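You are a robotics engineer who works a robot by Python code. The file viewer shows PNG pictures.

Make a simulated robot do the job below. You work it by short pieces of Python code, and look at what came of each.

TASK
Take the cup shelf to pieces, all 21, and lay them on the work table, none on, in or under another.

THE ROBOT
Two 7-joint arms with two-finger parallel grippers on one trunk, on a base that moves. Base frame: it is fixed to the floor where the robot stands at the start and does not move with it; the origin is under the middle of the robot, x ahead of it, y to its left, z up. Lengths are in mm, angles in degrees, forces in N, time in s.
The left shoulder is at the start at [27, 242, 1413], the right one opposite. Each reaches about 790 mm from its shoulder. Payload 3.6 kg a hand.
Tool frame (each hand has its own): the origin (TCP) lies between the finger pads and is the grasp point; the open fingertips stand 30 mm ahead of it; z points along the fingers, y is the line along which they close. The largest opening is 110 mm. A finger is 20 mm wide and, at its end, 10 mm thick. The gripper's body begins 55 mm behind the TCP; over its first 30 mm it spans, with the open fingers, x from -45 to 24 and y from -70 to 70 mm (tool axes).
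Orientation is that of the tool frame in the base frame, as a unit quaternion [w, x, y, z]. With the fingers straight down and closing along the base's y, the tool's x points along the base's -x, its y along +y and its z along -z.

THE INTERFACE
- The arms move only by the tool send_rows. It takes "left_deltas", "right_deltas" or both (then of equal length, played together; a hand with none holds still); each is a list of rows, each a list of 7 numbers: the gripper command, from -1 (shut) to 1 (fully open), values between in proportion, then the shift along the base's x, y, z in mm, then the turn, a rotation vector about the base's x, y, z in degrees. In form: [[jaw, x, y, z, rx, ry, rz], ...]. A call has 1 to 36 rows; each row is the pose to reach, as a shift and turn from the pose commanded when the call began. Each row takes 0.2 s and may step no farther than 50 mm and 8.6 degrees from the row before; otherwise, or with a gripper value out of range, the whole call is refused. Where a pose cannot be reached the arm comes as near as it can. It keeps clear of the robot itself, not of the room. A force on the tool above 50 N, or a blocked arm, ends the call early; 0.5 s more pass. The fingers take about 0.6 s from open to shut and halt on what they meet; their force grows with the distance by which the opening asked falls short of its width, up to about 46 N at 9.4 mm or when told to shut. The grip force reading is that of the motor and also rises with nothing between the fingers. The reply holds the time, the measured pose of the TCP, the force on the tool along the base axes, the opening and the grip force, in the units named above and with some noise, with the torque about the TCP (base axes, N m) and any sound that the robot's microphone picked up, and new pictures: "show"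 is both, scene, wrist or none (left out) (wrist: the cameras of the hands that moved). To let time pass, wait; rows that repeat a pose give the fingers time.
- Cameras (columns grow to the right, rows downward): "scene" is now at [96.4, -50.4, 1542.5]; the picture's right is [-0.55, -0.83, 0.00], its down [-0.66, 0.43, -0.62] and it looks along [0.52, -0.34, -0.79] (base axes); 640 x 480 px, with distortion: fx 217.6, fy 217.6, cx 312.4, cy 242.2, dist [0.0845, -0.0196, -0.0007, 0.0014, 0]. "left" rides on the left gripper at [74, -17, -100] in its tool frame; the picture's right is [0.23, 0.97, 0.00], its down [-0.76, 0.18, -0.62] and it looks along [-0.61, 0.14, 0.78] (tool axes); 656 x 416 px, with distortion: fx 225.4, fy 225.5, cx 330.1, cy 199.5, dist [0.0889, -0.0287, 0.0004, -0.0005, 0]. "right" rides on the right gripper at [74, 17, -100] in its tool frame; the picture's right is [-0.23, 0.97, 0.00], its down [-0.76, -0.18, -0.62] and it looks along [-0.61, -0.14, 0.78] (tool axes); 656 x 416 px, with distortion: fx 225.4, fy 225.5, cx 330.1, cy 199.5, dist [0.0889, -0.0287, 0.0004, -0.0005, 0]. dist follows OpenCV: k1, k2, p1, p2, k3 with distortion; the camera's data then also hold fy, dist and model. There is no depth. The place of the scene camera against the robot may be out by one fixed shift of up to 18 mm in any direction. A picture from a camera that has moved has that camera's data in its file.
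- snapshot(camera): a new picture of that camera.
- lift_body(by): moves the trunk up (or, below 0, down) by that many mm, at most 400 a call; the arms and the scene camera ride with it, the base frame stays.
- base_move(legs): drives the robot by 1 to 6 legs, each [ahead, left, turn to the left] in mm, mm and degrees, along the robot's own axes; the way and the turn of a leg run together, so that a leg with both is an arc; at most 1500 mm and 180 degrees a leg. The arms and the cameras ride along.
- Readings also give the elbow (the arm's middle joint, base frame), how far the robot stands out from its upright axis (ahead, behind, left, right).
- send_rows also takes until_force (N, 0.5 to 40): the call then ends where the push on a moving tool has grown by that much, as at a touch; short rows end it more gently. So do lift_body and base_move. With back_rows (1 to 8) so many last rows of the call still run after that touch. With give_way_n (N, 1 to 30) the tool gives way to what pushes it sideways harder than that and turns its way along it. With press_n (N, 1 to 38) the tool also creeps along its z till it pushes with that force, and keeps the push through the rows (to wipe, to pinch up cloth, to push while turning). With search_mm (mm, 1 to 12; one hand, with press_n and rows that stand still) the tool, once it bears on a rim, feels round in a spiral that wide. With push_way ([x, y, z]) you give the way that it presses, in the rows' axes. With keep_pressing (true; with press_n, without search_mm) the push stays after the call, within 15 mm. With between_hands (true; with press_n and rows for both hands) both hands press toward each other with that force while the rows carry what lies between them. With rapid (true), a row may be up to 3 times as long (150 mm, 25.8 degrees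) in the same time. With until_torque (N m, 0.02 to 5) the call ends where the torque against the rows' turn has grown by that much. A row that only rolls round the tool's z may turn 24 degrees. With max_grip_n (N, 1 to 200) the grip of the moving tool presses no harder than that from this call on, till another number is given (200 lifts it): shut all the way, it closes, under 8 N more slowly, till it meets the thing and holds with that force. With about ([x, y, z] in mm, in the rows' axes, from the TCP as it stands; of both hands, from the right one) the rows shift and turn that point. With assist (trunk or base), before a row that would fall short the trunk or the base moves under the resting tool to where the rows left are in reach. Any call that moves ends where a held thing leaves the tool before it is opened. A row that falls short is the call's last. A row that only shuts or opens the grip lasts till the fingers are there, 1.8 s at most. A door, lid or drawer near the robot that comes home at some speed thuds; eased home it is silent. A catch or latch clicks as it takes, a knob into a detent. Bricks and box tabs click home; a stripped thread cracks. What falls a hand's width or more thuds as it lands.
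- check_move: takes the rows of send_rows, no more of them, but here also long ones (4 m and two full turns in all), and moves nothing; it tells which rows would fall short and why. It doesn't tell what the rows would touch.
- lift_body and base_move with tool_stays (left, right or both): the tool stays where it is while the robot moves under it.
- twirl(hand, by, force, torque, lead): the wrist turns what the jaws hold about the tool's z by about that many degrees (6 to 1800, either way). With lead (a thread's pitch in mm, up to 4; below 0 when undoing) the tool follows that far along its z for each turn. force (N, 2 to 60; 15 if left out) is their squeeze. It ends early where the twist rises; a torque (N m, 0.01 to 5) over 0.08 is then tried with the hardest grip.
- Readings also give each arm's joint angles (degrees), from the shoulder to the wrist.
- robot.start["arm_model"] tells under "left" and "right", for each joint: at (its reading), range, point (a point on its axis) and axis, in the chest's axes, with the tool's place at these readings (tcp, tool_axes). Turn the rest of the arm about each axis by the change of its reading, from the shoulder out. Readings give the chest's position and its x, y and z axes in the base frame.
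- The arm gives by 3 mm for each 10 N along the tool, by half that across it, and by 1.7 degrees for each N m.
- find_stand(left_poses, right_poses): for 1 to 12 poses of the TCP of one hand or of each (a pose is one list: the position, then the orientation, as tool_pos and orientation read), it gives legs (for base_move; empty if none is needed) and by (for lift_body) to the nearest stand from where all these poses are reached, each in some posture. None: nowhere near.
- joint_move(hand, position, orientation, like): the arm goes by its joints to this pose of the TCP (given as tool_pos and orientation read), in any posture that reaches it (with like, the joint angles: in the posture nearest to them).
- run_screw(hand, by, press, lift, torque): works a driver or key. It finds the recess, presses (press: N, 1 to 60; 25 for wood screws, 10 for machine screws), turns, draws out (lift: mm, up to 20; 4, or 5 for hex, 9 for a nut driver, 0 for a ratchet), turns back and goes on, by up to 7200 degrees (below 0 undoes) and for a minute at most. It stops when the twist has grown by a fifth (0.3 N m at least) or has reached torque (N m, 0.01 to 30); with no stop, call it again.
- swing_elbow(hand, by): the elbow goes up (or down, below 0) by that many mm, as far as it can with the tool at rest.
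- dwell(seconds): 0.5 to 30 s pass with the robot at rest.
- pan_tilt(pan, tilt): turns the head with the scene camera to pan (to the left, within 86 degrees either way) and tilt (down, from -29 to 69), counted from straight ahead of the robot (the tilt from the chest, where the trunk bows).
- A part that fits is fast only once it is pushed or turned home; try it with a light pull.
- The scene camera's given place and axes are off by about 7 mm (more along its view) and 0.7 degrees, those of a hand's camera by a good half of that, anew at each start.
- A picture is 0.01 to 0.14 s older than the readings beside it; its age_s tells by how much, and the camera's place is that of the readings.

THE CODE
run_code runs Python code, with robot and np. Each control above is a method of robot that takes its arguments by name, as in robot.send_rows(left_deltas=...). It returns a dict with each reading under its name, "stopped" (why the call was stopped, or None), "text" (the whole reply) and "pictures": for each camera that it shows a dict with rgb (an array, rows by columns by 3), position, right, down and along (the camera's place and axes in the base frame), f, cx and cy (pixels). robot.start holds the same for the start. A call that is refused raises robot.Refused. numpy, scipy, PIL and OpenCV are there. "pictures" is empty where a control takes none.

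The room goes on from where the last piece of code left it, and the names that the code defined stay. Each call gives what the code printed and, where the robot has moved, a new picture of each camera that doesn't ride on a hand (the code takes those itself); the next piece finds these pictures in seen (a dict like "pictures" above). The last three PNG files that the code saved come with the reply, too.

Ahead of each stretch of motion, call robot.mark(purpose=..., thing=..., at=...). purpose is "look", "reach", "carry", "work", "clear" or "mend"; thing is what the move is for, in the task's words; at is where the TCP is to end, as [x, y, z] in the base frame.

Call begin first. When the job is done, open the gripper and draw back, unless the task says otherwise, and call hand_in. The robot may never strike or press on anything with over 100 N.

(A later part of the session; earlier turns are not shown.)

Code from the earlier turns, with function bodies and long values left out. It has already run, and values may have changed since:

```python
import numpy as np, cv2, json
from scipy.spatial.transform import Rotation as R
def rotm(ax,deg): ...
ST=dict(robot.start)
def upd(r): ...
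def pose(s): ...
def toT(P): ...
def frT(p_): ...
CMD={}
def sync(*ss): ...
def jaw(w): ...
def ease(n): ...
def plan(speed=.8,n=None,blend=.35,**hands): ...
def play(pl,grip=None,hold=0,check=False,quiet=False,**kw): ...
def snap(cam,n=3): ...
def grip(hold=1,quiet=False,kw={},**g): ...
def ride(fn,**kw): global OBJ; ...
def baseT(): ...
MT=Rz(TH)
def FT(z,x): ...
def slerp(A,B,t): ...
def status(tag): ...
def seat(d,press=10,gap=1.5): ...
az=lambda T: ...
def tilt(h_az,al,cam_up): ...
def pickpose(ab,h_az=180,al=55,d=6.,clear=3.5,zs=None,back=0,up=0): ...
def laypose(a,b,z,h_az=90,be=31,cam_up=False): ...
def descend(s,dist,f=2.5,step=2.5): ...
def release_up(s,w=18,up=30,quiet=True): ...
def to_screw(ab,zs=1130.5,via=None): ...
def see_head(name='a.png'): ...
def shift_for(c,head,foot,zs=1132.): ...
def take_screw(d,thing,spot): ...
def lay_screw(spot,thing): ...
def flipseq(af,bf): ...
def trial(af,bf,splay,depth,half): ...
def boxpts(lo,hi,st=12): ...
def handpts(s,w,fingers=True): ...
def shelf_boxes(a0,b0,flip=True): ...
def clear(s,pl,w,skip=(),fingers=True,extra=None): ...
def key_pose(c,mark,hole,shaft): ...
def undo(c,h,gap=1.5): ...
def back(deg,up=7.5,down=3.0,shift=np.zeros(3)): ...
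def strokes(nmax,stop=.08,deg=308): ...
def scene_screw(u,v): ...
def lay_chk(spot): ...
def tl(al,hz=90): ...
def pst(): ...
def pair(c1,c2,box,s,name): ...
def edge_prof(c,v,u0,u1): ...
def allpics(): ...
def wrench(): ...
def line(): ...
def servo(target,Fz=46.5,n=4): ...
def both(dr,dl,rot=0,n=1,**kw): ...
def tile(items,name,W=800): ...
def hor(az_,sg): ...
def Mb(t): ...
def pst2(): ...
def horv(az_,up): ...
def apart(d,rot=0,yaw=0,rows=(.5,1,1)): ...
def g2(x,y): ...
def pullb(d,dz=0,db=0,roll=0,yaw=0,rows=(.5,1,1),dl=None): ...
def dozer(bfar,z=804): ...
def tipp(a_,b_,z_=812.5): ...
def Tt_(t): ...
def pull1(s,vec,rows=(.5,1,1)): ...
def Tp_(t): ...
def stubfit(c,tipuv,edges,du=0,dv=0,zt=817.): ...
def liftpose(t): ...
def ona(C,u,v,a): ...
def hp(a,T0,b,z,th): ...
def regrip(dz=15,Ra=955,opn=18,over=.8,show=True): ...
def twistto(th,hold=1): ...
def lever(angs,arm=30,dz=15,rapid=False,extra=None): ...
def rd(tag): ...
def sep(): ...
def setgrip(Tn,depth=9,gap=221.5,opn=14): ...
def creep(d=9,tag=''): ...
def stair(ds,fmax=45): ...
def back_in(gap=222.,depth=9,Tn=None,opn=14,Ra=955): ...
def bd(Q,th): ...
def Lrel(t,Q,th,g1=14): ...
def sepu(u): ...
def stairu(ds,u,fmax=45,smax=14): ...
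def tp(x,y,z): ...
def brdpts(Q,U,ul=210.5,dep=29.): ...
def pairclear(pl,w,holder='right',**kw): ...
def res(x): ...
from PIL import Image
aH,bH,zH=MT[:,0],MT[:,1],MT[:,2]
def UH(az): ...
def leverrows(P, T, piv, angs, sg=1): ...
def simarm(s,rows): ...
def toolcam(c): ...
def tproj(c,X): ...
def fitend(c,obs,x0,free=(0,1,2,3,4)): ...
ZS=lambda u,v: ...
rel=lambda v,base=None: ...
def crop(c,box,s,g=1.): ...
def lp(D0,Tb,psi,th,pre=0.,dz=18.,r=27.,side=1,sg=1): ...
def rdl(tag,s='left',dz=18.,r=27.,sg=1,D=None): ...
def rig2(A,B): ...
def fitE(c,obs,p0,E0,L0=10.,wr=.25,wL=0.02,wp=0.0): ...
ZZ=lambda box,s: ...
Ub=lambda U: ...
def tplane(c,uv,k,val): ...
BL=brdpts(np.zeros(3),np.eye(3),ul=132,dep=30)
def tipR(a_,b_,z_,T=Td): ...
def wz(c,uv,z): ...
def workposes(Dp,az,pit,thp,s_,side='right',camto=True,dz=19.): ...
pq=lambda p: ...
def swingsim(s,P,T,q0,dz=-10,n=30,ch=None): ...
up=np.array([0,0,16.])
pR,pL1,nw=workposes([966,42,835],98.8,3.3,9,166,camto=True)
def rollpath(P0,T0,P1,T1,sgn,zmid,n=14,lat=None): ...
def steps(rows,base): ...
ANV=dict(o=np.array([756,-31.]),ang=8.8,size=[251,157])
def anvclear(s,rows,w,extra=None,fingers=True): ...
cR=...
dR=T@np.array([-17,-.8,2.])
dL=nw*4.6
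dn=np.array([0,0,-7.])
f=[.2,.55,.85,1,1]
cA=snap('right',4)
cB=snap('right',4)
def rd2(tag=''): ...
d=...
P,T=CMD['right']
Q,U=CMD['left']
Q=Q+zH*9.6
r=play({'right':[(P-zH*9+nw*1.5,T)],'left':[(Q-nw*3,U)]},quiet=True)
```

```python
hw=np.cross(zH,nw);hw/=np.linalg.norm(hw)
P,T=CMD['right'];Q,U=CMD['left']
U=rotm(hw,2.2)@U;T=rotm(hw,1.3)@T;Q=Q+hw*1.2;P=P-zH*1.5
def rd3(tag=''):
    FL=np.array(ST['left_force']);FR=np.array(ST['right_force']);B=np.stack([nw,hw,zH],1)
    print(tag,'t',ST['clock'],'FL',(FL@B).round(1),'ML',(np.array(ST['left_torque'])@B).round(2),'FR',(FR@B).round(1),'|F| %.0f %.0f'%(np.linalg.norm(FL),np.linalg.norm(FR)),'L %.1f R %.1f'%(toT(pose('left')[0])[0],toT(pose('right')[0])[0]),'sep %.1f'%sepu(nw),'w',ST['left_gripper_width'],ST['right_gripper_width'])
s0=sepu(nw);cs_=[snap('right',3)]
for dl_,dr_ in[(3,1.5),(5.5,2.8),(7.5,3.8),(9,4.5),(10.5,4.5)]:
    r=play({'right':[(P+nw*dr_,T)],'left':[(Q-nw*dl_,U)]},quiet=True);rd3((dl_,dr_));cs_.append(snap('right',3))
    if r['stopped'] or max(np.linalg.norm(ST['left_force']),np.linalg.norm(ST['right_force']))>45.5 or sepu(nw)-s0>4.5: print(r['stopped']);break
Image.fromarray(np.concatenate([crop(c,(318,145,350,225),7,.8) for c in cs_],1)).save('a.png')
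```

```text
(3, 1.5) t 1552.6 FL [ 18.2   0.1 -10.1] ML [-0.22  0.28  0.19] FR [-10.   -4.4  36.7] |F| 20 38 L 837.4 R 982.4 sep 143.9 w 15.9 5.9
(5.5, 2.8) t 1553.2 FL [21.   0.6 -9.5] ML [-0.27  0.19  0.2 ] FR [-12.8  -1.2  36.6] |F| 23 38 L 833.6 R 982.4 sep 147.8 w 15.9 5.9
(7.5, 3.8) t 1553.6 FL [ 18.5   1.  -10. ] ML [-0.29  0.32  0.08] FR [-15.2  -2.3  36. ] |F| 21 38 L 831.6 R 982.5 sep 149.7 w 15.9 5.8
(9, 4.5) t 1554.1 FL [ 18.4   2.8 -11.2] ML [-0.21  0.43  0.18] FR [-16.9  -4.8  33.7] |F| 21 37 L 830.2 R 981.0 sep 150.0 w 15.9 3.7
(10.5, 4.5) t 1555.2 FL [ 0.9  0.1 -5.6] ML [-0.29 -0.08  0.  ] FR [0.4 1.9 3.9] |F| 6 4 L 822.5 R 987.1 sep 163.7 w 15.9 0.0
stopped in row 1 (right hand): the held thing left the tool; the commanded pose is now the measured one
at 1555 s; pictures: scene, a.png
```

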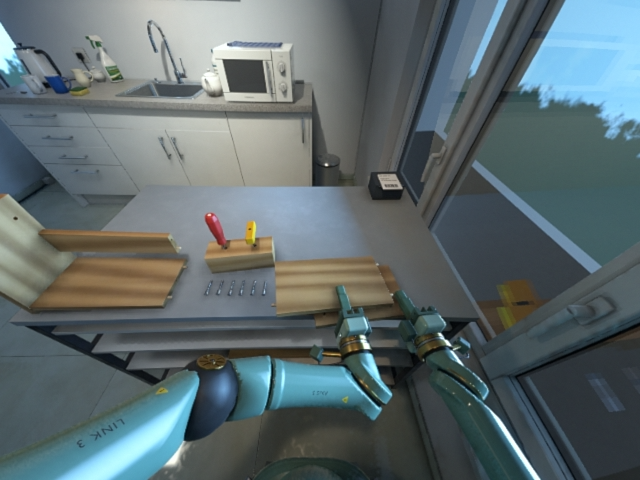

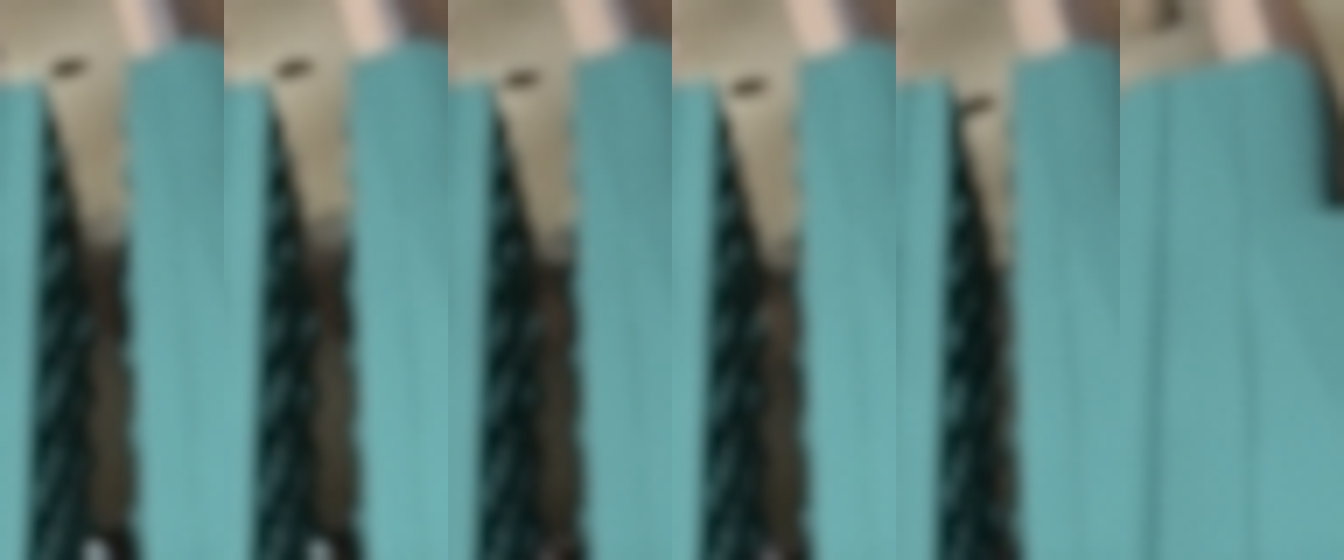

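```python
sync();P,T=CMD['right'];Q,U=CMD['left']
robot.mark(purpose='mend',thing='dowel',at=(P+zH*9).round().tolist())
r=play({'right':[(P+zH*d,T) for d in(3,7,9,9)],'left':[(Q+zH*d,U) for d in(3,7,9,9)]},grip={'right':[-1,jaw(8),jaw(16),jaw(18)]},quiet=True,hold=1);rd2();pst2()
cB=snap('right',5)
Image.fromarray(np.concatenate([crop(c,(310,130,370,235),9,.8) for c in(cR,cB)],1)).save('a.png')
```

```text
t 1557.2 L [823.2  25.6 851.8] [ 0.3  0.6 -5.9] R [987.1  29.5 839.6] [ 0.2 -0.4  5.8] |F| 6 6 sep 163.0 w 15.9 17.6
L [823.2  25.6 851.8] cmd [822.5  25.6 853.8] dR [0. 0. 0.] F [ 0.3  0.6 -5.9] M [-0.23 -0.14 -0.02] w 15.9
R [987.1  29.5 839.6] cmd [987.1  28.3 838.9] dR [-0.2  0.1 -0. ] F [ 0.2 -0.4  5.8] M [-0.02 -0.05  0.01] w 17.6
at 1557 s; pictures: scene, a.png
```

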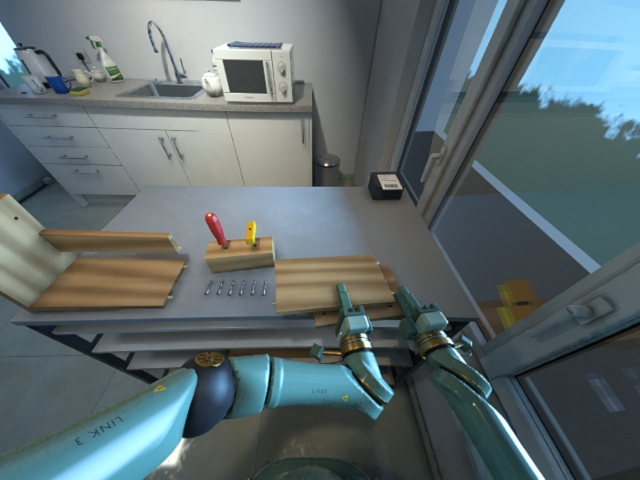

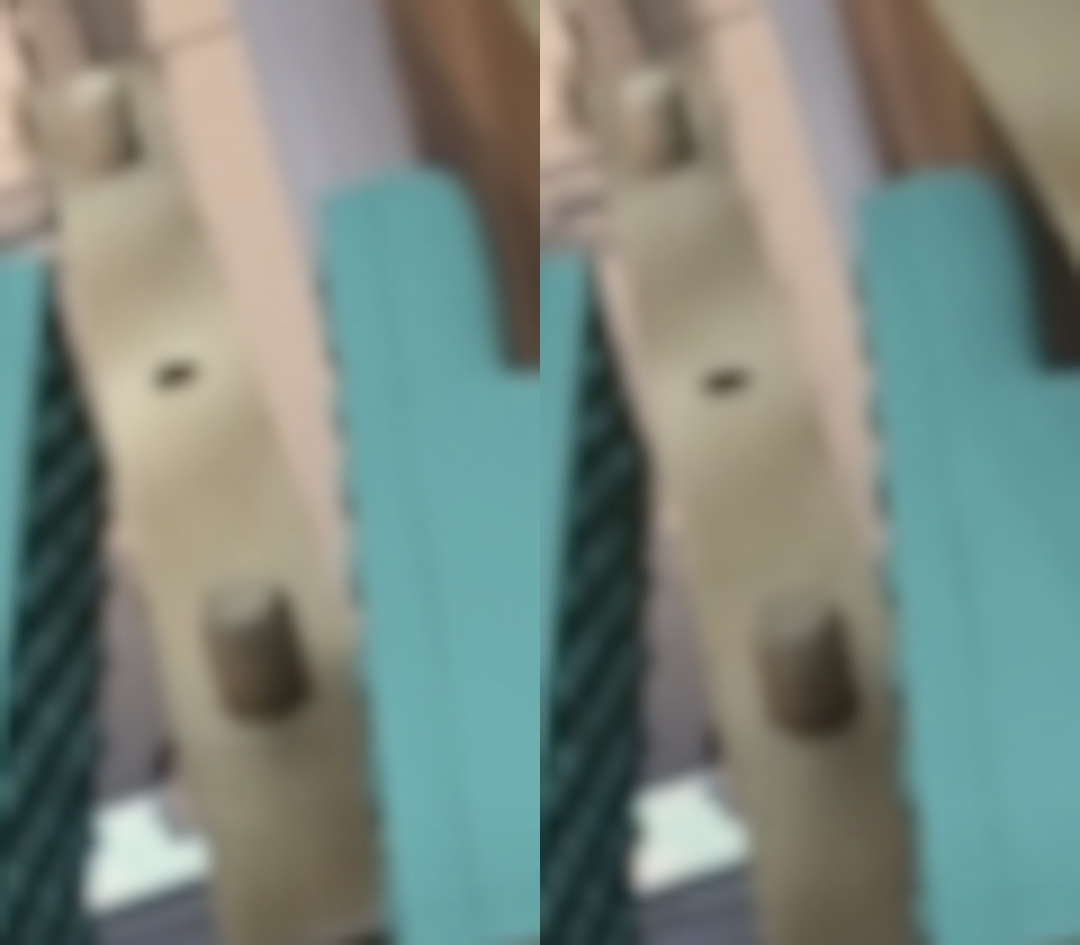

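```python
Z9=ZZ((310,130),9)
obs=[([0,0,0],Z9(812-540,712)),(('tip',0,0,0),Z9(795-540,618)),([0,0,51],Z9(725-540,382)),([0,0,102],Z9(660-540,145))]
E0=cB['tool'][1].T@(pose('left')[1]@np.diag([-1.,-1,1]))
Pm,Tm=pose('right');Qm,Um=pose('left');pk=Tm.T@(Qm+Um@np.array([-132,0,-3.])-Pm);print('kinematic',pk.round(1),np.degrees(R.from_matrix(E0).as_rotvec()).round(1))
p,E,L=fitE(cB,obs,pk+[-.5,-2.4,-.3],E0,wp=0.3)
P,T=CMD['right'];Q,U=CMD['left'];nw=T[:,0].copy()
gap=-10-p[0]
Q1=Q+nw*(gap-7+1.0)+zH*6;P1=P-nw*7+zH*6+T@np.array([0,p[1]+.3,p[2]-19])
f=[.2,.55,.85,1,1]
robot.mark(purpose='reach',thing='dowel',at=P1.round().tolist())
r=play({'right':[(P+(P1-P)*t,T) for t in f],'left':[(Q+(Q1-Q)*t,U) for t in f]},grip={'right':[jaw(17),jaw(14),jaw(11.5),jaw(10.5)]},quiet=True);rd3('in')
r=grip(right=-1,quiet=True);rd3('shut');print(ST['right_grasp_force'])
robot.mark(purpose='work',thing='dowel',at=P1.round().tolist())
s0=sepu(nw);cs_=[snap('right',3)];P,T=CMD['right'];Q,U=CMD['left']
for d in (5,7,8.5,10,11.5,13):
    r=play({'right':[(P+nw*d,T)],'left':[(Q-nw*d,U)]},quiet=True);rd3(d);cs_.append(snap('right',3))
    if r['stopped'] or sepu(nw)-s0>4.5: print(r['stopped']);break
Image.fromarray(np.concatenate([crop(c,(318,145,350,225),6,.8) for c in cs_],1)).save('a.png')
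```

```text
kinematic [-30.9  -0.6  18.6] [7.9 0.3 1.4]
p [-31.2  -2.1  18.8] rot [-0.3  0.9  0.8] L 10.4 res [ 0.2  0.2 -0.1  0.  -0.2 -0.5  0.1  0.3]
in t 1558.3 FL [-1.9 -1.1 -6.8] ML [-0.29 -0.02 -0.05] FR [ 2.5 -0.6 -0.2] |F| 7 3 L 838.6 R 981.6 sep 141.4 w 15.9 10.9
shut t 1558.9 FL [-2.1  0.1 -6.2] ML [-0.26  0.04 -0.1 ] FR [2.8 0.  0.3] |F| 7 3 L 838.4 R 981.7 sep 141.7 w 15.9 6.1
46.0
5 t 1559.6 FL [12.6  1.8 -8.8] ML [-0.27  0.23  0.23] FR [-11.4  -2.5   3.9] |F| 15 12 L 837.0 R 979.8 sep 141.4 w 15.9 6.1
7 t 1560.2 FL [15.3  2.2 -9.4] ML [-0.26  0.15  0.34] FR [-14.7  -2.    4.5] |F| 18 15 L 836.4 R 981.2 sep 143.7 w 15.9 6.1
8.5 t 1560.7 FL [15.3  0.3 -8.8] ML [-0.28  0.23 -0.03] FR [-15.3  -0.6   4.6] |F| 17 16 L 833.8 R 982.9 sep 147.6 w 15.9 6.1
None
at 1561 s; pictures: scene, a.png
```

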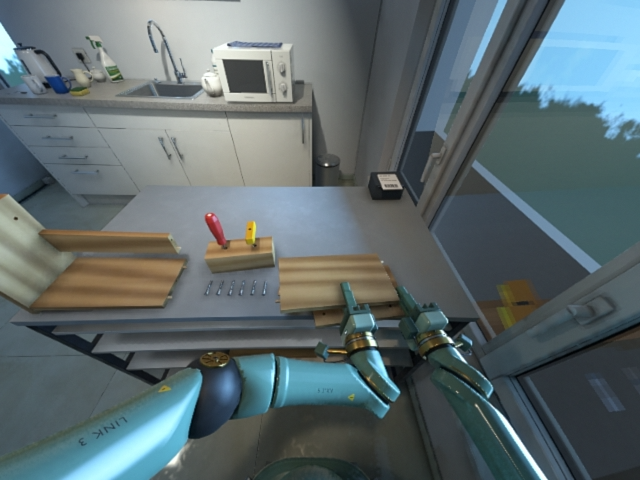

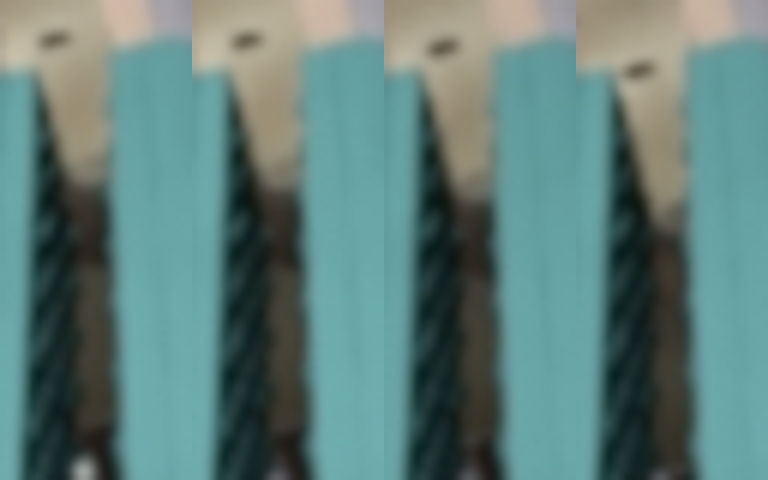

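```python
robot.mark(purpose='reach',thing='dowel',at=P.round().tolist())
r=play({'right':[(P+nw*d,T) for d in(5,1,-.5,-.5)],'left':[(Q-nw*d,U) for d in(5,1,-.5,-.5)]},grip={'right':[jaw(10.5)]},quiet=True);rd3('in')
r=grip(right=-1,quiet=True);rd3('shut')
robot.mark(purpose='work',thing='dowel',at=(P-zH*12).round().tolist())
zR=toT(P)[2];zL=toT(Q)[2];print(zR,zL)
U2=rotm(hw,1.)@U
r=play({'right':[(P-zH*(zR-z),T) for z in(841,836,831,826)],'left':[(Q-zH*(zL-z)-nw*d,slerp(U,U2,t)) for z,d,t in[(zL-5,0,0),(zL-11,0,.3),(844,.5,.7),(843,1,1)]]},quiet=True);rd3('down');pst2()
P,T=CMD['right'];Q,U=CMD['left']
r=play({'right':[(P-zH*4,T)],'left':[(Q,U)]},quiet=True);rd3('down2');pst2()
```

```text
in t 1561.8 FL [-2.8 -0.2 -5.1] ML [-0.27 -0.07 -0.06] FR [ 2.1 -0.4  0.1] |F| 6 2 L 838.2 R 980.6 sep 141.1 w 15.9 9.9
shut t 1562.4 FL [-5.1 -2.5 -5.6] ML [-0.29  0.02 -0.88] FR [ 5.3  3.8 -0.4] |F| 8 7 L 838.0 R 980.6 sep 141.2 w 15.9 6.3
847.1204829984599 858.8124712774386
down t 1563.7 FL [-2.2  0.6  0.2] ML [-0.25 -0.69  0.08] FR [ 3.1 -0.7 23.5] |F| 2 24 L 835.9 R 981.2 sep 143.9 w 15.9 5.9
L [835.9  26.2 842.7] cmd [836.5  27.9 843.1] dR [ 0.4 -1.3 -0. ] F [-2.2  0.2  0.2] M [-0.13 -0.72  0.08] w 15.9
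R [981.2  27.7 834.9] cmd [980.3  27.2 826. ] dR [ 0.5 -0.2 -0.1] F [ 4.7  0.  23.5] M [-0.1  -0.32  0.04] w 5.9
down2 t 1564.2 FL [-2.5  0.6 -1.7] ML [-0.26 -0.72  0.13] FR [ 5.9 -4.3 32.7] |F| 3 34 L 836.3 R 981.2 sep 143.3 w 15.9 5.9
L [836.3  27.2 843.6] cmd [836.5  27.9 843.1] dR [ 0.4 -1.3  0.1] F [-2.6  0.2 -1.7] M [-0.13 -0.75  0.13] w 15.9
R [981.2  27.1 835.3] cmd [980.3  27.2 822. ] dR [ 0.7 -0.3 -0.2] F [ 8.6 -3.  32.7] M [-0.11 -0.4   0.06] w 5.9
at 1564 s; pictures: scene
```

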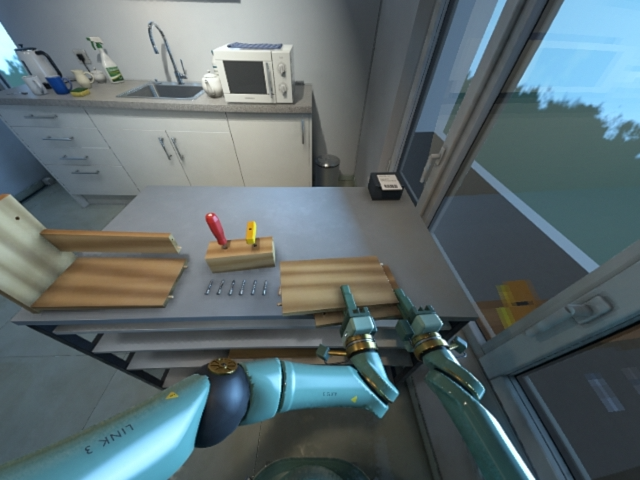

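```python
P,T=CMD['right'];Q,U=CMD['left'];P=P-zH*4-hw*.8
s0=sepu(nw);cs_=[snap('right',3)]
for dl_,dr_ in[(4,2.5),(6.3,3.5),(8,4),(9.5,4),(11,4),(12.5,4)]:
    r=play({'right':[(P+nw*dr_,T)],'left':[(Q-nw*dl_,U)]},quiet=True);rd3((dl_,dr_));cs_.append(snap('right',3))
    if r['stopped'] or max(np.linalg.norm(ST['left_force']),np.linalg.norm(ST['right_force']))>46.5 or sepu(nw)-s0>4.: print(r['stopped']);break
Image.fromarray(np.concatenate([crop(c,(318,145,350,225),7,.8) for c in cs_],1)).save('a.png')
```

```text
(4, 2.5) t 1564.7 FL [11.4  3.5 -3.4] ML [-0.17 -0.42  0.42] FR [-4.1 -2.9 42.4] |F| 12 43 L 836.3 R 981.1 sep 143.3 w 15.9 5.6
(6.3, 3.5) t 1565.3 FL [ 5.1 -3.5 -1.1] ML [-0.37 -0.66 -0.38] FR [-9.7 -3.  40.1] |F| 6 41 L 834.8 R 980.9 sep 145.2 w 15.9 5.6
(8, 4) t 1565.9 FL [17.6  1.1 -5.6] ML [-0.31 -0.37  0.2 ] FR [-9.5 -4.5 42.6] |F| 18 43 L 833.9 R 981.2 sep 146.6 w 15.9 5.6
(9.5, 4) t 1566.5 FL [15.1  2.2 -5.5] ML [-0.25 -0.36  0.31] FR [-8.7 -3.  42.1] |F| 16 43 L 830.9 R 981.2 sep 149.3 w 15.9 5.4
None
at 1566 s; pictures: scene, a.png
```

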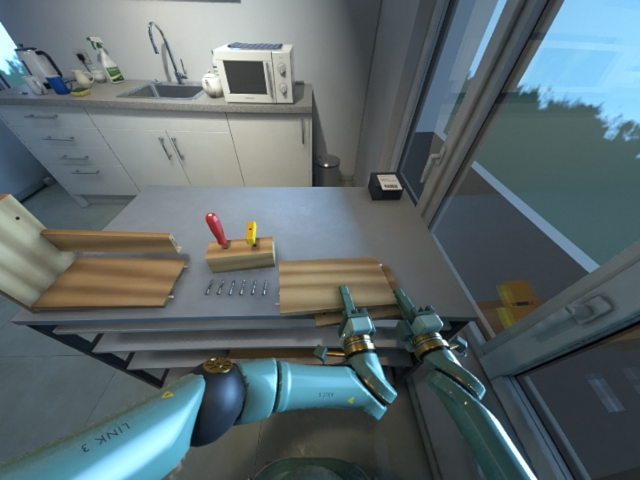

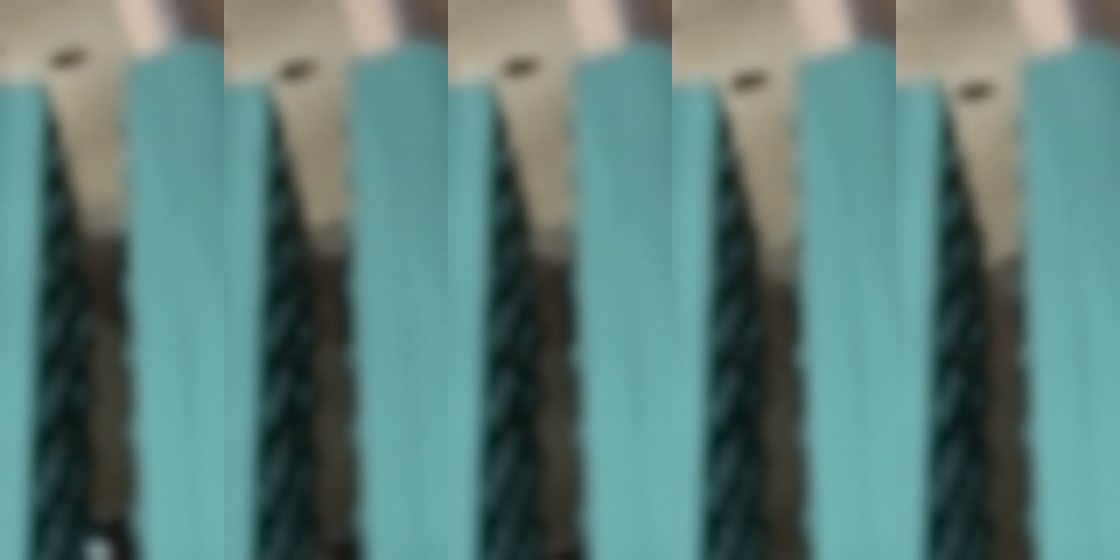

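```python
def rd4(tag='',s='right'):
    o='left' if s=='right' else 'right'
    P_,T_=pose(s);F=T_.T@np.array(ST[s+'_force']);M=T_.T@np.array(ST[s+'_torque'])*1000;Md=M-np.cross([-6,0,19],F)
    print(tag,'t',ST['clock'],'F',F.round(1),'Md',Md.round(0),'Fo %.1f'%(np.array(ST[o+'_force'])@T_[:,0]),'sep %.1f'%abs(sepu(T_[:,0])),'w',ST[s+'_gripper_width'],'g',ST[s+'_grasp_force'])
robot.mark(purpose='mend',thing='dowel',at=(P+zH*28).round().tolist())
Pn=P+zH*28+hw*.8;Qn=Q+zH*13.5-nw*4.5;Un=rotm(hw,-1.)@U
r=play({'right':[(P+zH*z+nw*d,T) for z,d in[(5,2),(14,0),(23,0)]]+[(Pn,T)],'left':[(Q-nw*7,U),(Q-nw*5,U),(Q-nw*4.5+zH*8,Un),(Qn,Un)]},quiet=True);rd4('free')
P,T=CMD['right'];Q,U=CMD['left'];s0=sepu(nw);cs_=[snap('right',3)]
for d in (4,6,8,10,12):
    r=play({'right':[(P-nw*d,T)],'left':[(Q+nw*d,U)]},quiet=True);rd4(-d);cs_.append(snap('right',3))
    if r['stopped'] or s0-sepu(nw)>4: print(r['stopped']);break
Image.fromarray(np.concatenate([crop(c,(318,145,350,225),6,.8) for c in cs_],1)).save('a.png')
```

```text
free t 1567.6 F [ 5.1 -0.3  2.4] Md [-22.  31.  77.] Fo -4.4 sep 150.1 w 4.3 g 45.8
-4 t 1568.3 F [20.4 -1.5  2.6] Md [ -96. -143.  -23.] Fo -19.8 sep 149.8 w 3.6 g 46.5
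-6 t 1569.0 F [ 0.8 -0.1  1. ] Md [-31. -47.  53.] Fo -0.5 sep 152.9 w 0.0 g 35.7
stopped in row 1 (right hand): the held thing left the tool; the commanded pose is now the measured one
at 1569 s; pictures: scene, a.png
```

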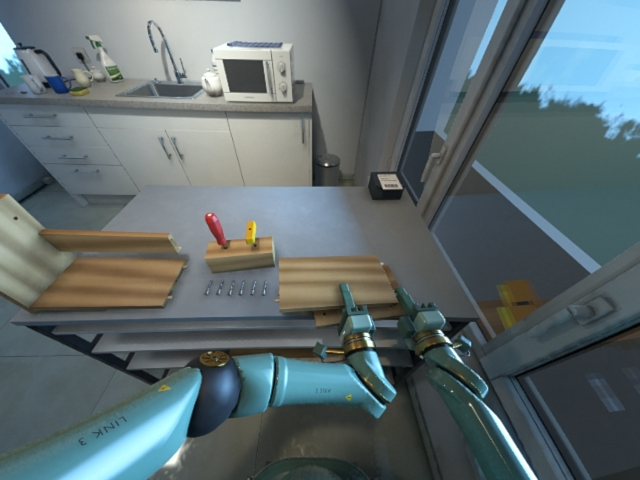

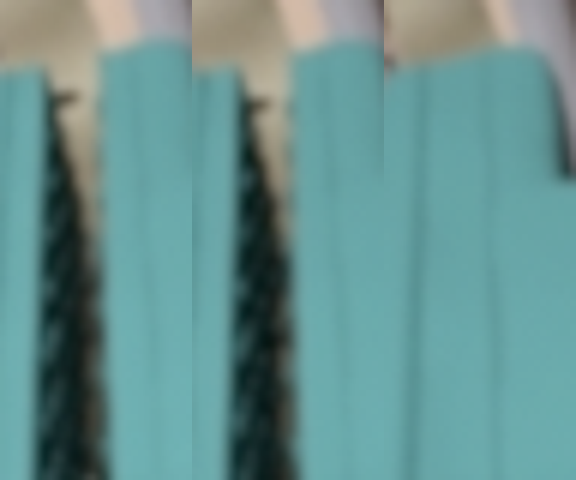

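```python
sync()
Pz,Tz=CMD['right'];Qz,Uz=CMD['left']
r=play({'right':[(Pz+nw*1.5,Tz)]*2},grip={'right':[jaw(12),jaw(17)]},quiet=True);Pz=CMD['right'][0]
cB=snap('right',5);Image.fromarray(crop(cB,(310,130,370,235),9,.8)).save('a.png')
Pm,Tm=pose('right');Qm,Um=pose('left');pk=Tm.T@(Qm+Um@np.array([-132,0,-3.])-Pm);E0=Tm.T@(Um@np.diag([-1.,-1,1]));print('kinematic',pk.round(1),np.degrees(R.from_matrix(E0).as_rotvec()).round(1));pst2()
```

```text
kinematic [-21.    4.6  17.4] [ 8.  -0.7  2.2]
L [832.3  27.4 851.3] cmd [832.2  27.5 851.6] dR [-0.   0.1  0.1] F [-0.1 -0.3 -4.9] M [-0.25 -0.14  0.01] w 15.9
R [986.2  29.5 843.8] cmd [987.3  30.5 844.3] dR [-0.   0.1  0.1] F [-0.2 -0.3 -0.5] M [ 0.    0.   -0.01] w 17.3
at 1570 s; pictures: scene, a.png
```

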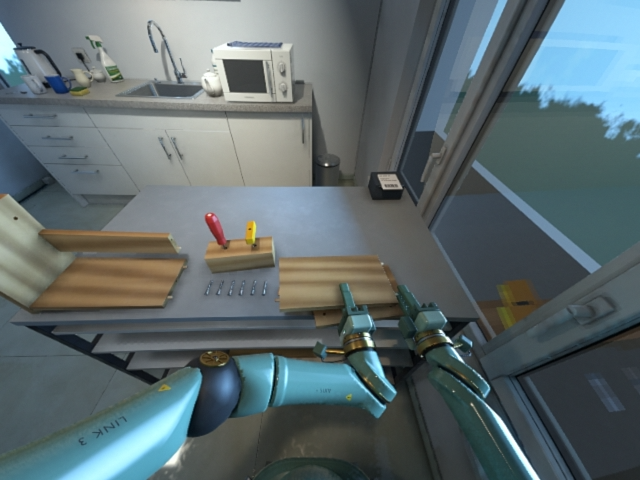

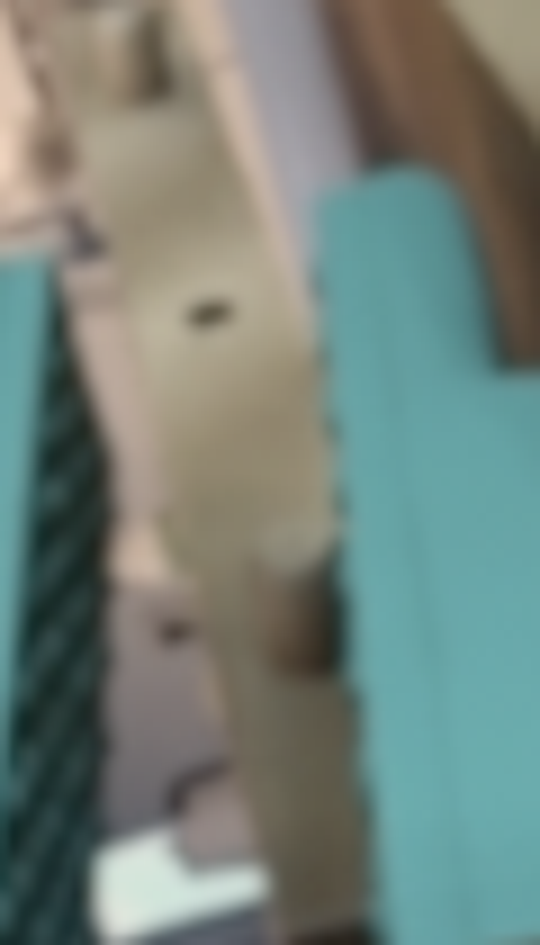

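```python
Dw=Pz+Tz@np.array([-21.2,3.0,17.6]);Ta=Tz@rotm([0,0,1],2.5)@rotm([0,1,0],-.3);nw=Ta[:,0].copy()
Dw=Dw+zH*6;Qw=Qz+zH*6
def ptest(tag,cant=0,dz=19.,gN=None,tw=0,ds=(4,5.5,7,8.5,10,11.5,13,14.5),s='right',pre=.5,first=False):
    o='left' if s=='right' else 'right'
    Tn=rotm(nw,tw)@Ta@rotm([0,0,1],cant);Pn=Dw+nw*(10-pre+abs(np.sin(np.radians(cant)))*8)-Tn[:,2]*dz;U_=CMD[o][1]
    P_,T_=CMD[s];Q_=CMD[o][0];n=max(4,int(np.degrees(R.from_matrix(Tn@T_.T).magnitude())/6)+2);f=list(ease(n)[0])
    r=play({s:[(P_+(Pn-P_)*t,slerp(T_,Tn,t)) for t in f],o:[(Q_+(Qw-Q_)*t,U_) for t in f]},grip={s:[jaw(14)]*(n-1)+[jaw(11.5)]},quiet=True)
    r=grip(quiet=True,kw={} if gN is None else {'max_grip_n':gN},**{s:-1});rd4(tag+' shut',s);last=None
    for d in ds:
        r=play({s:[(Pn+nw*d,Tn)],o:[(Qw-nw*d,U_)]},quiet=True);rd4(d,s)
        F=(np.array(ST[o+'_force'])@nw-np.array(ST[s+'_force'])@nw)/2
        if r['stopped'] or F>42 or ST[s+'_gripper_width']<5: break
        if last is not None and F-last[1]<(d-last[0])*1.2: break
        last=(d,F)
    return r
robot.mark(purpose='work',thing='dowel',at=(Dw+nw*10).round().tolist())
r=ptest('square')
```

```text
square shut t 1571.7 F [ 2.3 -0.4  1.4] Md [-4. 23. 38.] Fo -2.1 sep 142.6 w 5.9 g 45.5
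4 t 1572.3 F [-8.  -0.1 -2. ] Md [ 14. -40.  -4.] Fo 8.8 sep 142.2 w 5.9 g 45.4
5.5 t 1573.0 F [-11.2  -0.6  -2. ] Md [ -6. -68. -20.] Fo 11.5 sep 145.6 w 5.9 g 46.5
7 t 1573.6 F [-15.5  -1.   -1. ] Md [22. 62. -1.] Fo 16.2 sep 145.2 w 5.9 g 46.1
8.5 t 1574.0 F [-17.2  -0.   -1.9] Md [ 69. -11. -26.] Fo 17.6 sep 147.2 w 5.9 g 46.0
at 1574 s; pictures: scene
```

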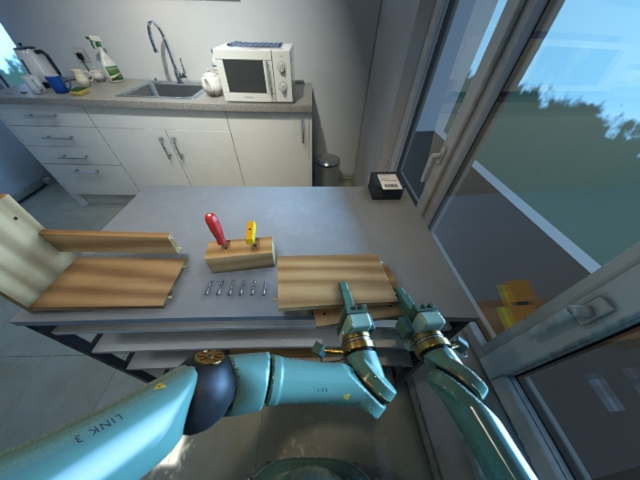

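```python
for i in range(2):
    upd(robot.dwell(seconds=.6));rd4('dwell')
r=ptest('deep',dz=-2.,ds=(5,7,9,11,13,15))
```

```text
dwell t 1574.6 F [-10.9  -0.6  -1.5] Md [ -47. -146.   -4.] Fo 12.6 sep 151.5 w 4.1 g 45.6
dwell t 1575.2 F [ 0.  -0.2 -0.4] Md [-46.  -4.   2.] Fo 0.3 sep 157.2 w 0.0 g 31.9
deep shut t 1577.2 F [ 4.1  0.9 -0.6] Md [  71. -104.   29.] Fo -2.4 sep 142.8 w 6.1 g 46.3
5 t 1577.9 F [-10.3  -0.9  -2.7] Md [-69. 306.  10.] Fo 10.8 sep 144.9 w 6.1 g 45.5
7 t 1578.3 F [-14.1   0.   -2.1] Md [  5. 204. -40.] Fo 15.3 sep 144.8 w 6.1 g 45.8
9 t 1578.6 F [-18.7   0.1  -2.5] Md [-47. 458. -14.] Fo 17.8 sep 148.0 w 6.1 g 46.3
11 t 1579.2 F [-19.9  -0.6  -3. ] Md [-91. 432.  21.] Fo 19.9 sep 150.2 w 3.9 g 45.7
at 1579 s; pictures: scene
```

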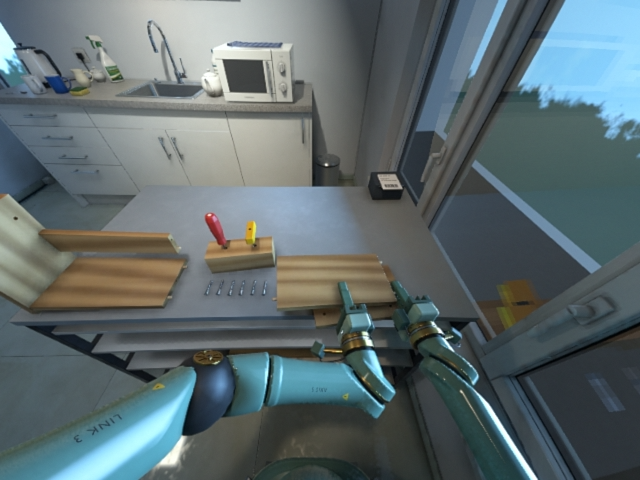

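```python
pR,pL1,nw=workposes([966,42,835],98.8,4.5,9,166,camto=True)
P,T=CMD['left'];Q,U=CMD['right'];Qp=pR[0]+up+nw*17
rows=rollpath(P,T,pL1[0]+up,pL1[1],+1,1055,n=24,lat=bH*20)
Qa=Qp+nw*28+zH*8
rr=[(Q+(Qa-Q)*t,slerp(U,pR[1],t)) for t in [0,.15,.45,.8,1]]+[(Qa,pR[1])]*14+[(Qa+(Qp-Qa)*t,pR[1]) for t in ease(7)[0]]
rows=[(P-nw*0+nw*4,T),(P+nw*4,T)]+rows
pl={'left':rows,'right':rr}
t=play(pl,check=True);pc=pairclear(pl,18,holder='left',ul=132,dep=30);ac=anvclear('left',rows,16,BL)
print(len(rows),len(rr),steps(rows,(P,T)),t,pc,ac,clear('left',rows,16,extra=BL,skip=('SR',)))
```

```text
26 26 (28, np.float64(14.2)) every row is in reach [(12, 36), (15, 36), (30, 45), (43, 62), (54, 84), (60, 102), (68, 114), (76, 119), (86, 120), (97, 116), (115, 111), (139, 108), (169, 110), (200, 116), (222, 126), (222, 139), (203, 153), (169, 163), (128, 168), (87, 168), (58, 146), (47, 114), (30, 89), (15, 68), (9, 51), (11, 42)] [8, 8, 8, 9, 28, 52, 78, 103, 104, 100, 95, 93, 94, 100, 110, 127, 142, 143, 127, 109, 85, 57, 33, 14, 11, 12] {'table': (25, 0), 'block': (27, 1)}
at 1579 s; pictures: scene
```

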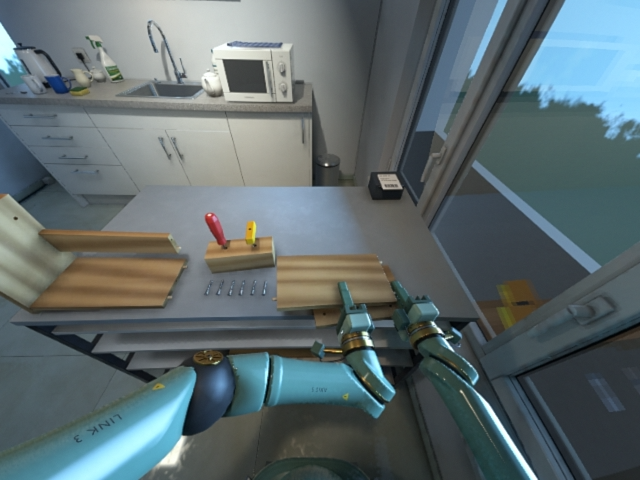

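```python
robot.mark(purpose='reach',thing='dowel',at=Qp.round().tolist())
r=play(pl,grip={'right':[jaw(12),jaw(18)]},hold=1,rapid=True);pst2();print(ST['stands out'])
cS=snap('scene',4);Image.fromarray(crop(cS,(240,220,480,380),5,.9)).save('b.png')
cR=snap('right',5);Image.fromarray(crop(cR,(310,130,370,235),9,.8)).save('a.png')
Pm,Tm=pose('right');Qm,Um=pose('left');pk=Tm.T@(Qm+Um@np.array([166,0,-3.])-Pm);E0=Tm.T@Um;print('kinematic',pk.round(1),np.degrees(R.from_matrix(E0).as_rotvec()).round(1))
```

```text
t=1585.2 stopped=None
L p=[1135.9, -914.4, 865.0] F=[0.8, 0.5, -5.1] M=[-0.29, 0.12, 0.0] w=15.9 g=46.3 q=[61, -11, -123, 72, 33, -138, -99]
R p=[1321.5, -960.3, 850.5] F=[1.1, -0.8, 0.1] M=[0.0, -0.03, -0.02] w=18.3 g=0.0 q=[-11, 18, -8, 108, -6, -8, -61]
left joints allow a turn about the tool's z of: [90.0, -320.0]
right joints allow a turn about the tool's z of: [170.0, -220.0]
stops so far: 4, the hardest at 78 N
L [802.   21.3 865. ] cmd [802.   19.6 864. ] dR [ 0.1 -0.4  0.1] F [ 0.6  0.7 -5.1] M [-0.31  0.04  0.  ] w 15.9
R [993.2  26.4 850.5] cmd [995.7  27.6 851.8] dR [-0.  -0.   0.3] F [ 1.3 -0.5  0.1] M [ 0.01 -0.03 -0.02] w 18.3
[501.0, 310.0, 305.0, 398.0]
kinematic [-24.1  -4.3  21.3] [ 9.1  0.2 -0.4]
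at 1585 s; pictures: scene, b.png, a.png
```

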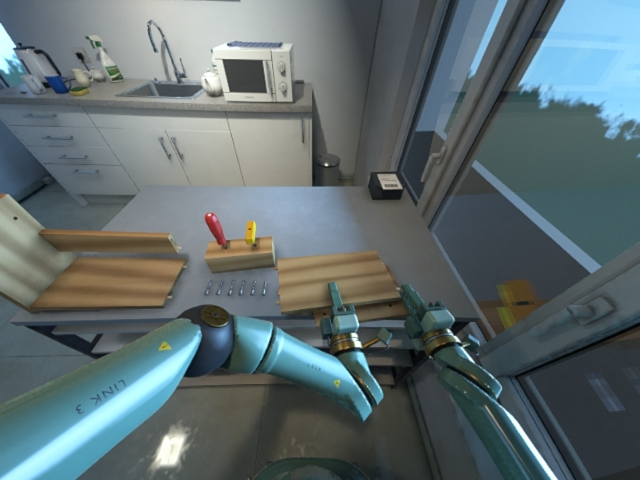

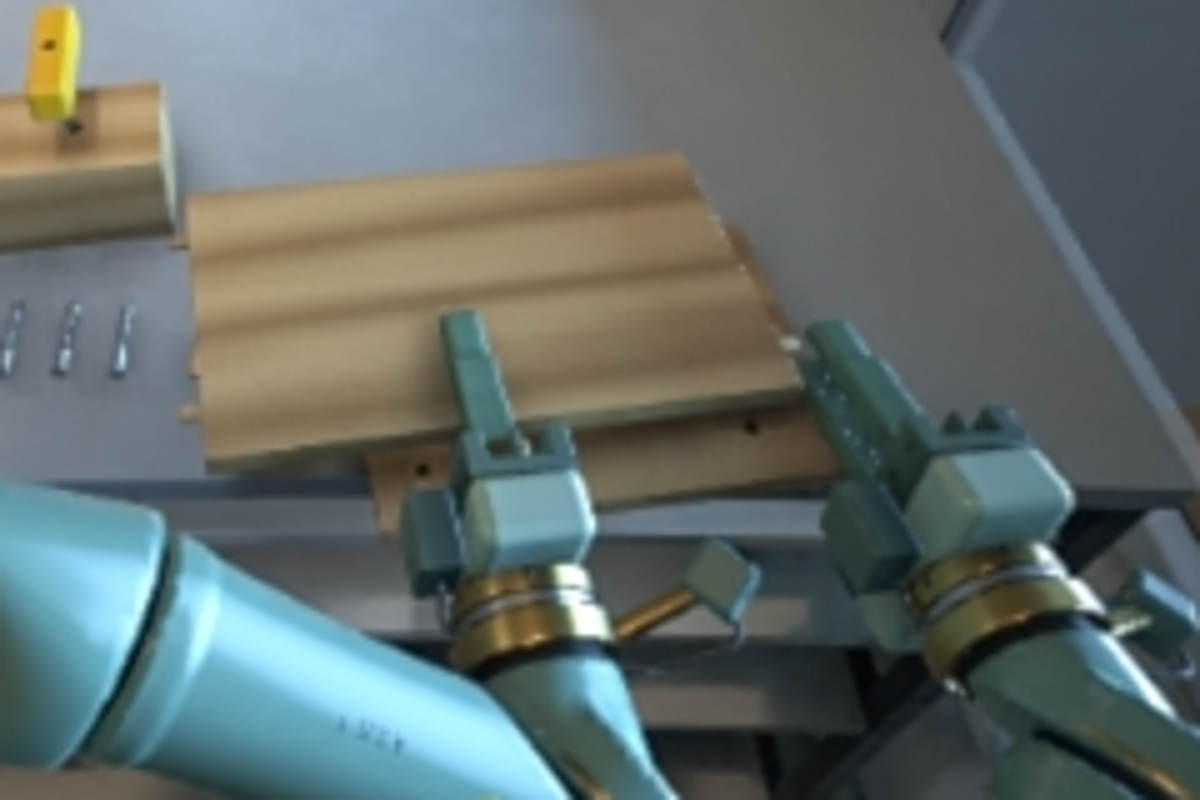

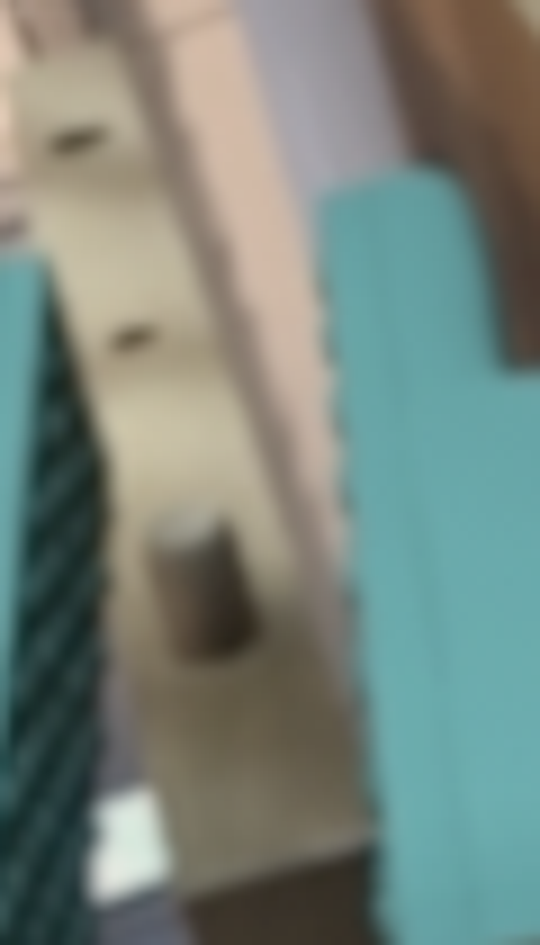

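```python
obs=[([0,0,0],Z9(215,636)),(('tip',0,0,0),Z9(187,528)),([0,0,51],Z9(131,338)),([0,0,102],Z9(80,140)),([0,-8,-27.5],Z9(187,900))]
p,E,L=fitE(cR,obs,pk,E0,wp=0.3)
Pz,Tz=CMD['right'];Qz,Uz=CMD['left']
Dw=Pz+Tz@p;Ta=Tz.copy();nw=Ta[:,0].copy()
sh=nw*3-zH*5;Dw=Dw+sh;Qw=Qz+sh
robot.mark(purpose='work',thing='dowel',at=(Dw+nw*10).round().tolist())
r=ptest('FL',ds=(4,6,8,9.5,11,12.5,14))
cB=snap('right',4);Image.fromarray(crop(cB,(310,130,370,235),9,.8)).save('a.png')
```

```text
p [-22.5  -5.1  23.6] rot [ 0.1 -1.7 -1.3] L 11.0 res [ 0.8 -0.   0.2 -0.1  0.3  0.1 -0.5 -0.  -0.7  0.2]
FL shut t 1587.3 F [ 0.3 -0.6 -0.8] Md [-79. -10. -43.] Fo -0.0 sep 180.1 w 6.2 g 45.9
4 t 1588.0 F [-10.7   1.   -1.8] Md [ -23. -107.    5.] Fo 11.4 sep 179.6 w 6.2 g 45.9
6 t 1588.6 F [-14.1   0.9  -1.2] Md [-17. -84. -11.] Fo 13.7 sep 181.4 w 6.2 g 46.4
8 t 1589.1 F [-12.1   1.6  -4.7] Md [-52. 100. -42.] Fo 12.8 sep 184.4 w 4.3 g 45.5
at 1589 s; pictures: scene, a.png
```

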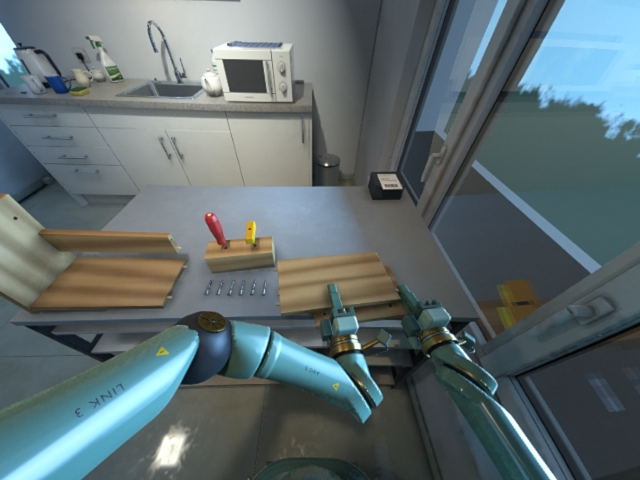

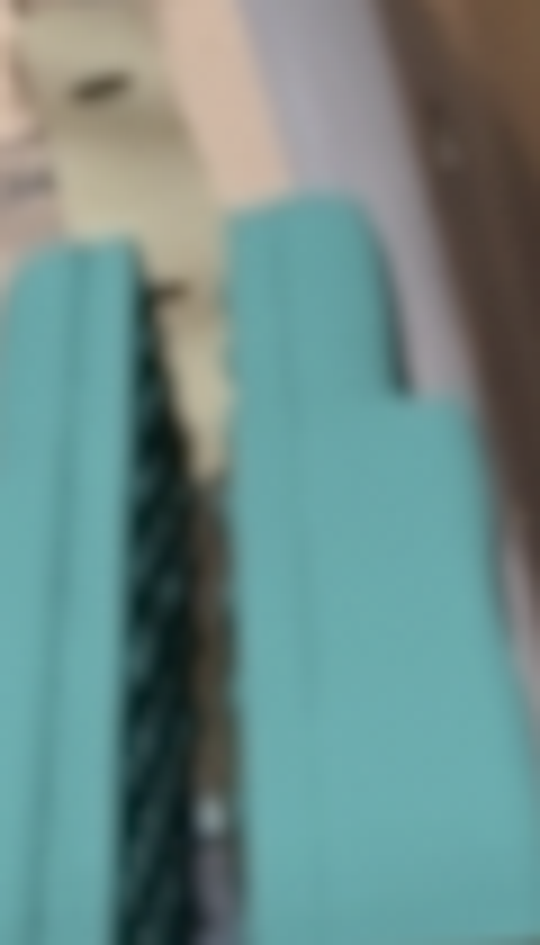

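```python
ea=MT@np.array([np.cos(np.radians(8.8)),np.sin(np.radians(8.8)),0]);eb=np.cross(zH,ea)
def anv(x,y,z): return frT([*ANV['o'],z])+ea*x+eb*y
UL1=FT(MT.T@eb,MT.T@ea)
P,T=CMD['left']
for x in(75,110):
    Pl=anv(x,-34,825.5)
    pl=plan(left=[(Pl+zH*25+eb*10,UL1),(Pl,UL1),(Pl-ea*100,UL1),(Pl-ea*165,UL1)],speed=.7)
    print(toT(Pl).round(),play(pl,check=True),[v[0].round().tolist() for v in simarm('left',pl['left'])[-1:]])
    pl=plan(right=[(Pl+ea*210+eb*10,UL1),(Pl,UL1)],speed=.7);print(play(pl,check=True))
pP,pH,nwl=workposes([845,24,835],98.8,4.5,9,132,side='left',camto=False)
print(toT(pP[0]).round(),toT(pH[0]).round(),(MT.T@pP[1]).round(2),(MT.T@pH[1]).round(2))
print(robot.find_stand(left_poses=[pq((anv(90,-34,825.5),UL1)),pq(pP)],right_poses=[pq((anv(90,-34,825.5),UL1)),pq(pH)])['text'])
```

```text
[835. -53. 826.] every row is in reach [[45.0, 14.0, -119.0, 95.0, 18.0, -156.0, -88.0]]
right hand would fall short: row 8, 9, 10, 11 (row 8: the arm would meet the robot's body; short by 5.0 mm and 0.0 degrees; the last pose is in reach with the trunk moved by 100.0 mm; with assist the robot looks for a place from which the rows are in reach)
[870. -48. 826.] left hand would fall short: row 4, 5 (row 4: the arm would meet the robot's body; short by 20.0 mm and 1.0 degrees; another posture of the arm reaches the last pose; with assist the robot looks for a place from which the rows are in reach) [[43.0, 9.0, -115.0, 90.0, 11.0, -149.0, -96.0]]
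right hand would fall short: row 10, 11 (row 10: the arm would meet the robot's body; short by 22.0 mm and 0.0 degrees; the last pose is in reach with the trunk moved by 50.0 mm; with assist the robot looks for a place from which the rows are in reach)
[838.   4. 837.] [975.  47. 845.] [[-0.99 -0.1  -0.14]
 [-0.15  0.14  0.98]
 [-0.08  0.98 -0.16]] [[ 0.99  0.08 -0.15]
 [ 0.15  0.01  0.99]
 [ 0.08 -1.    0.  ]]
legs: [[-75.0, 0.0, 0.0]]
by: -200.0
at 1589 s; pictures: scene
```

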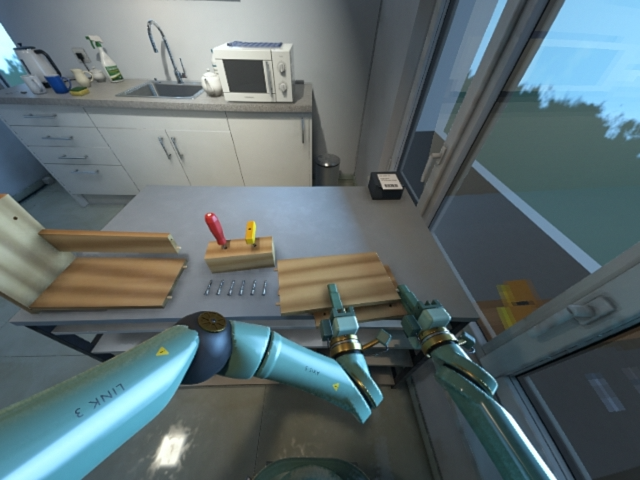

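```python
P,T=CMD['right']
robot.mark(purpose='clear',thing='dowel',at=(P+nw*25).round().tolist())
r=play({'right':[(P,T),(P+nw*6+zH*2,T),(P+nw*18+zH*8,T),(P+nw*26+zH*12,T)]},grip={'right':[jaw(12),jaw(24),jaw(34)]},quiet=True)
robot.mark(purpose='carry',thing='upper board',at=anv(75,-34,825.5).round().tolist())
r=ride(robot.base_move,legs=[[-70,0,0]],tool_stays='both');pst2();print(baseT())
sync()
Pl=anv(75,-34,825.5)
pl=plan(left=[(Pl+zH*25+eb*10,UL1),(Pl,UL1),(Pl-ea*100,UL1),(Pl-ea*165,UL1)],speed=.7);print(play(pl,check=True))
pl=plan(right=[(Pl+ea*210+eb*10,UL1),(Pl,UL1)],speed=.7);print(play(pl,check=True))
pl=plan(right=[(pH[0],pH[1])],speed=.7);print(play(pl,check=True))
Pq=Pl-ea*165
pl=plan(left=[(Pq,UL1),(Pq+zH*40,UL1@rotm([0,0,1],-90)),(Pq+zH*40,UL1@rotm([0,0,1],-179)),pP],speed=.9);print(play(pl,check=True))
```

```text
t=1593.2 stopped=None
L p=[1131.6, -916.1, 860.5] F=[0.4, -0.1, -5.8] M=[-0.3, 0.14, 0.0] w=15.9 g=46.0 q=[65, -14, -126, 59, 28, -118, -107]
R p=[1347.9, -957.5, 859.1] F=[0.2, 0.7, -0.1] M=[-0.02, -0.02, 0.01] w=34.4 g=0.1 q=[4, 24, -12, 96, -1, -10, -57]
stops so far: 4, the hardest at 78 N
[939.9, -1410.1, 74.4] [954.0, -1367.7, 1216.5] [582.0, 327.0, 306.0, 428.0]
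L [798.3  18.6 860.5] cmd [797.1  18.9 859.4] dR [-0.1  0.3  0. ] F [ 0.4  0.  -5.8] M [-0.33  0.06  0.  ] w 15.9
R [1017.9   36.1  859.1] cmd [1018.9   36.6  861.3] dR [-0.1 -0.1  0.2] F [ 0.   0.7 -0.1] M [-0.01 -0.02  0.01] w 34.4
[np.float64(744.7003755707359), np.float64(-508.6013867704302), np.float64(89.80167052198873)]
every row is in reach
right hand would fall short: row 8, 9, 10 (row 8: the arm would meet the robot's body; short by 32.0 mm and 0.0 degrees; the last pose is in reach with the trunk moved by 100.0 mm; with assist the robot looks for a place from which the rows are in reach)
every row is in reach
every row is in reach
at 1593 s; pictures: scene
```

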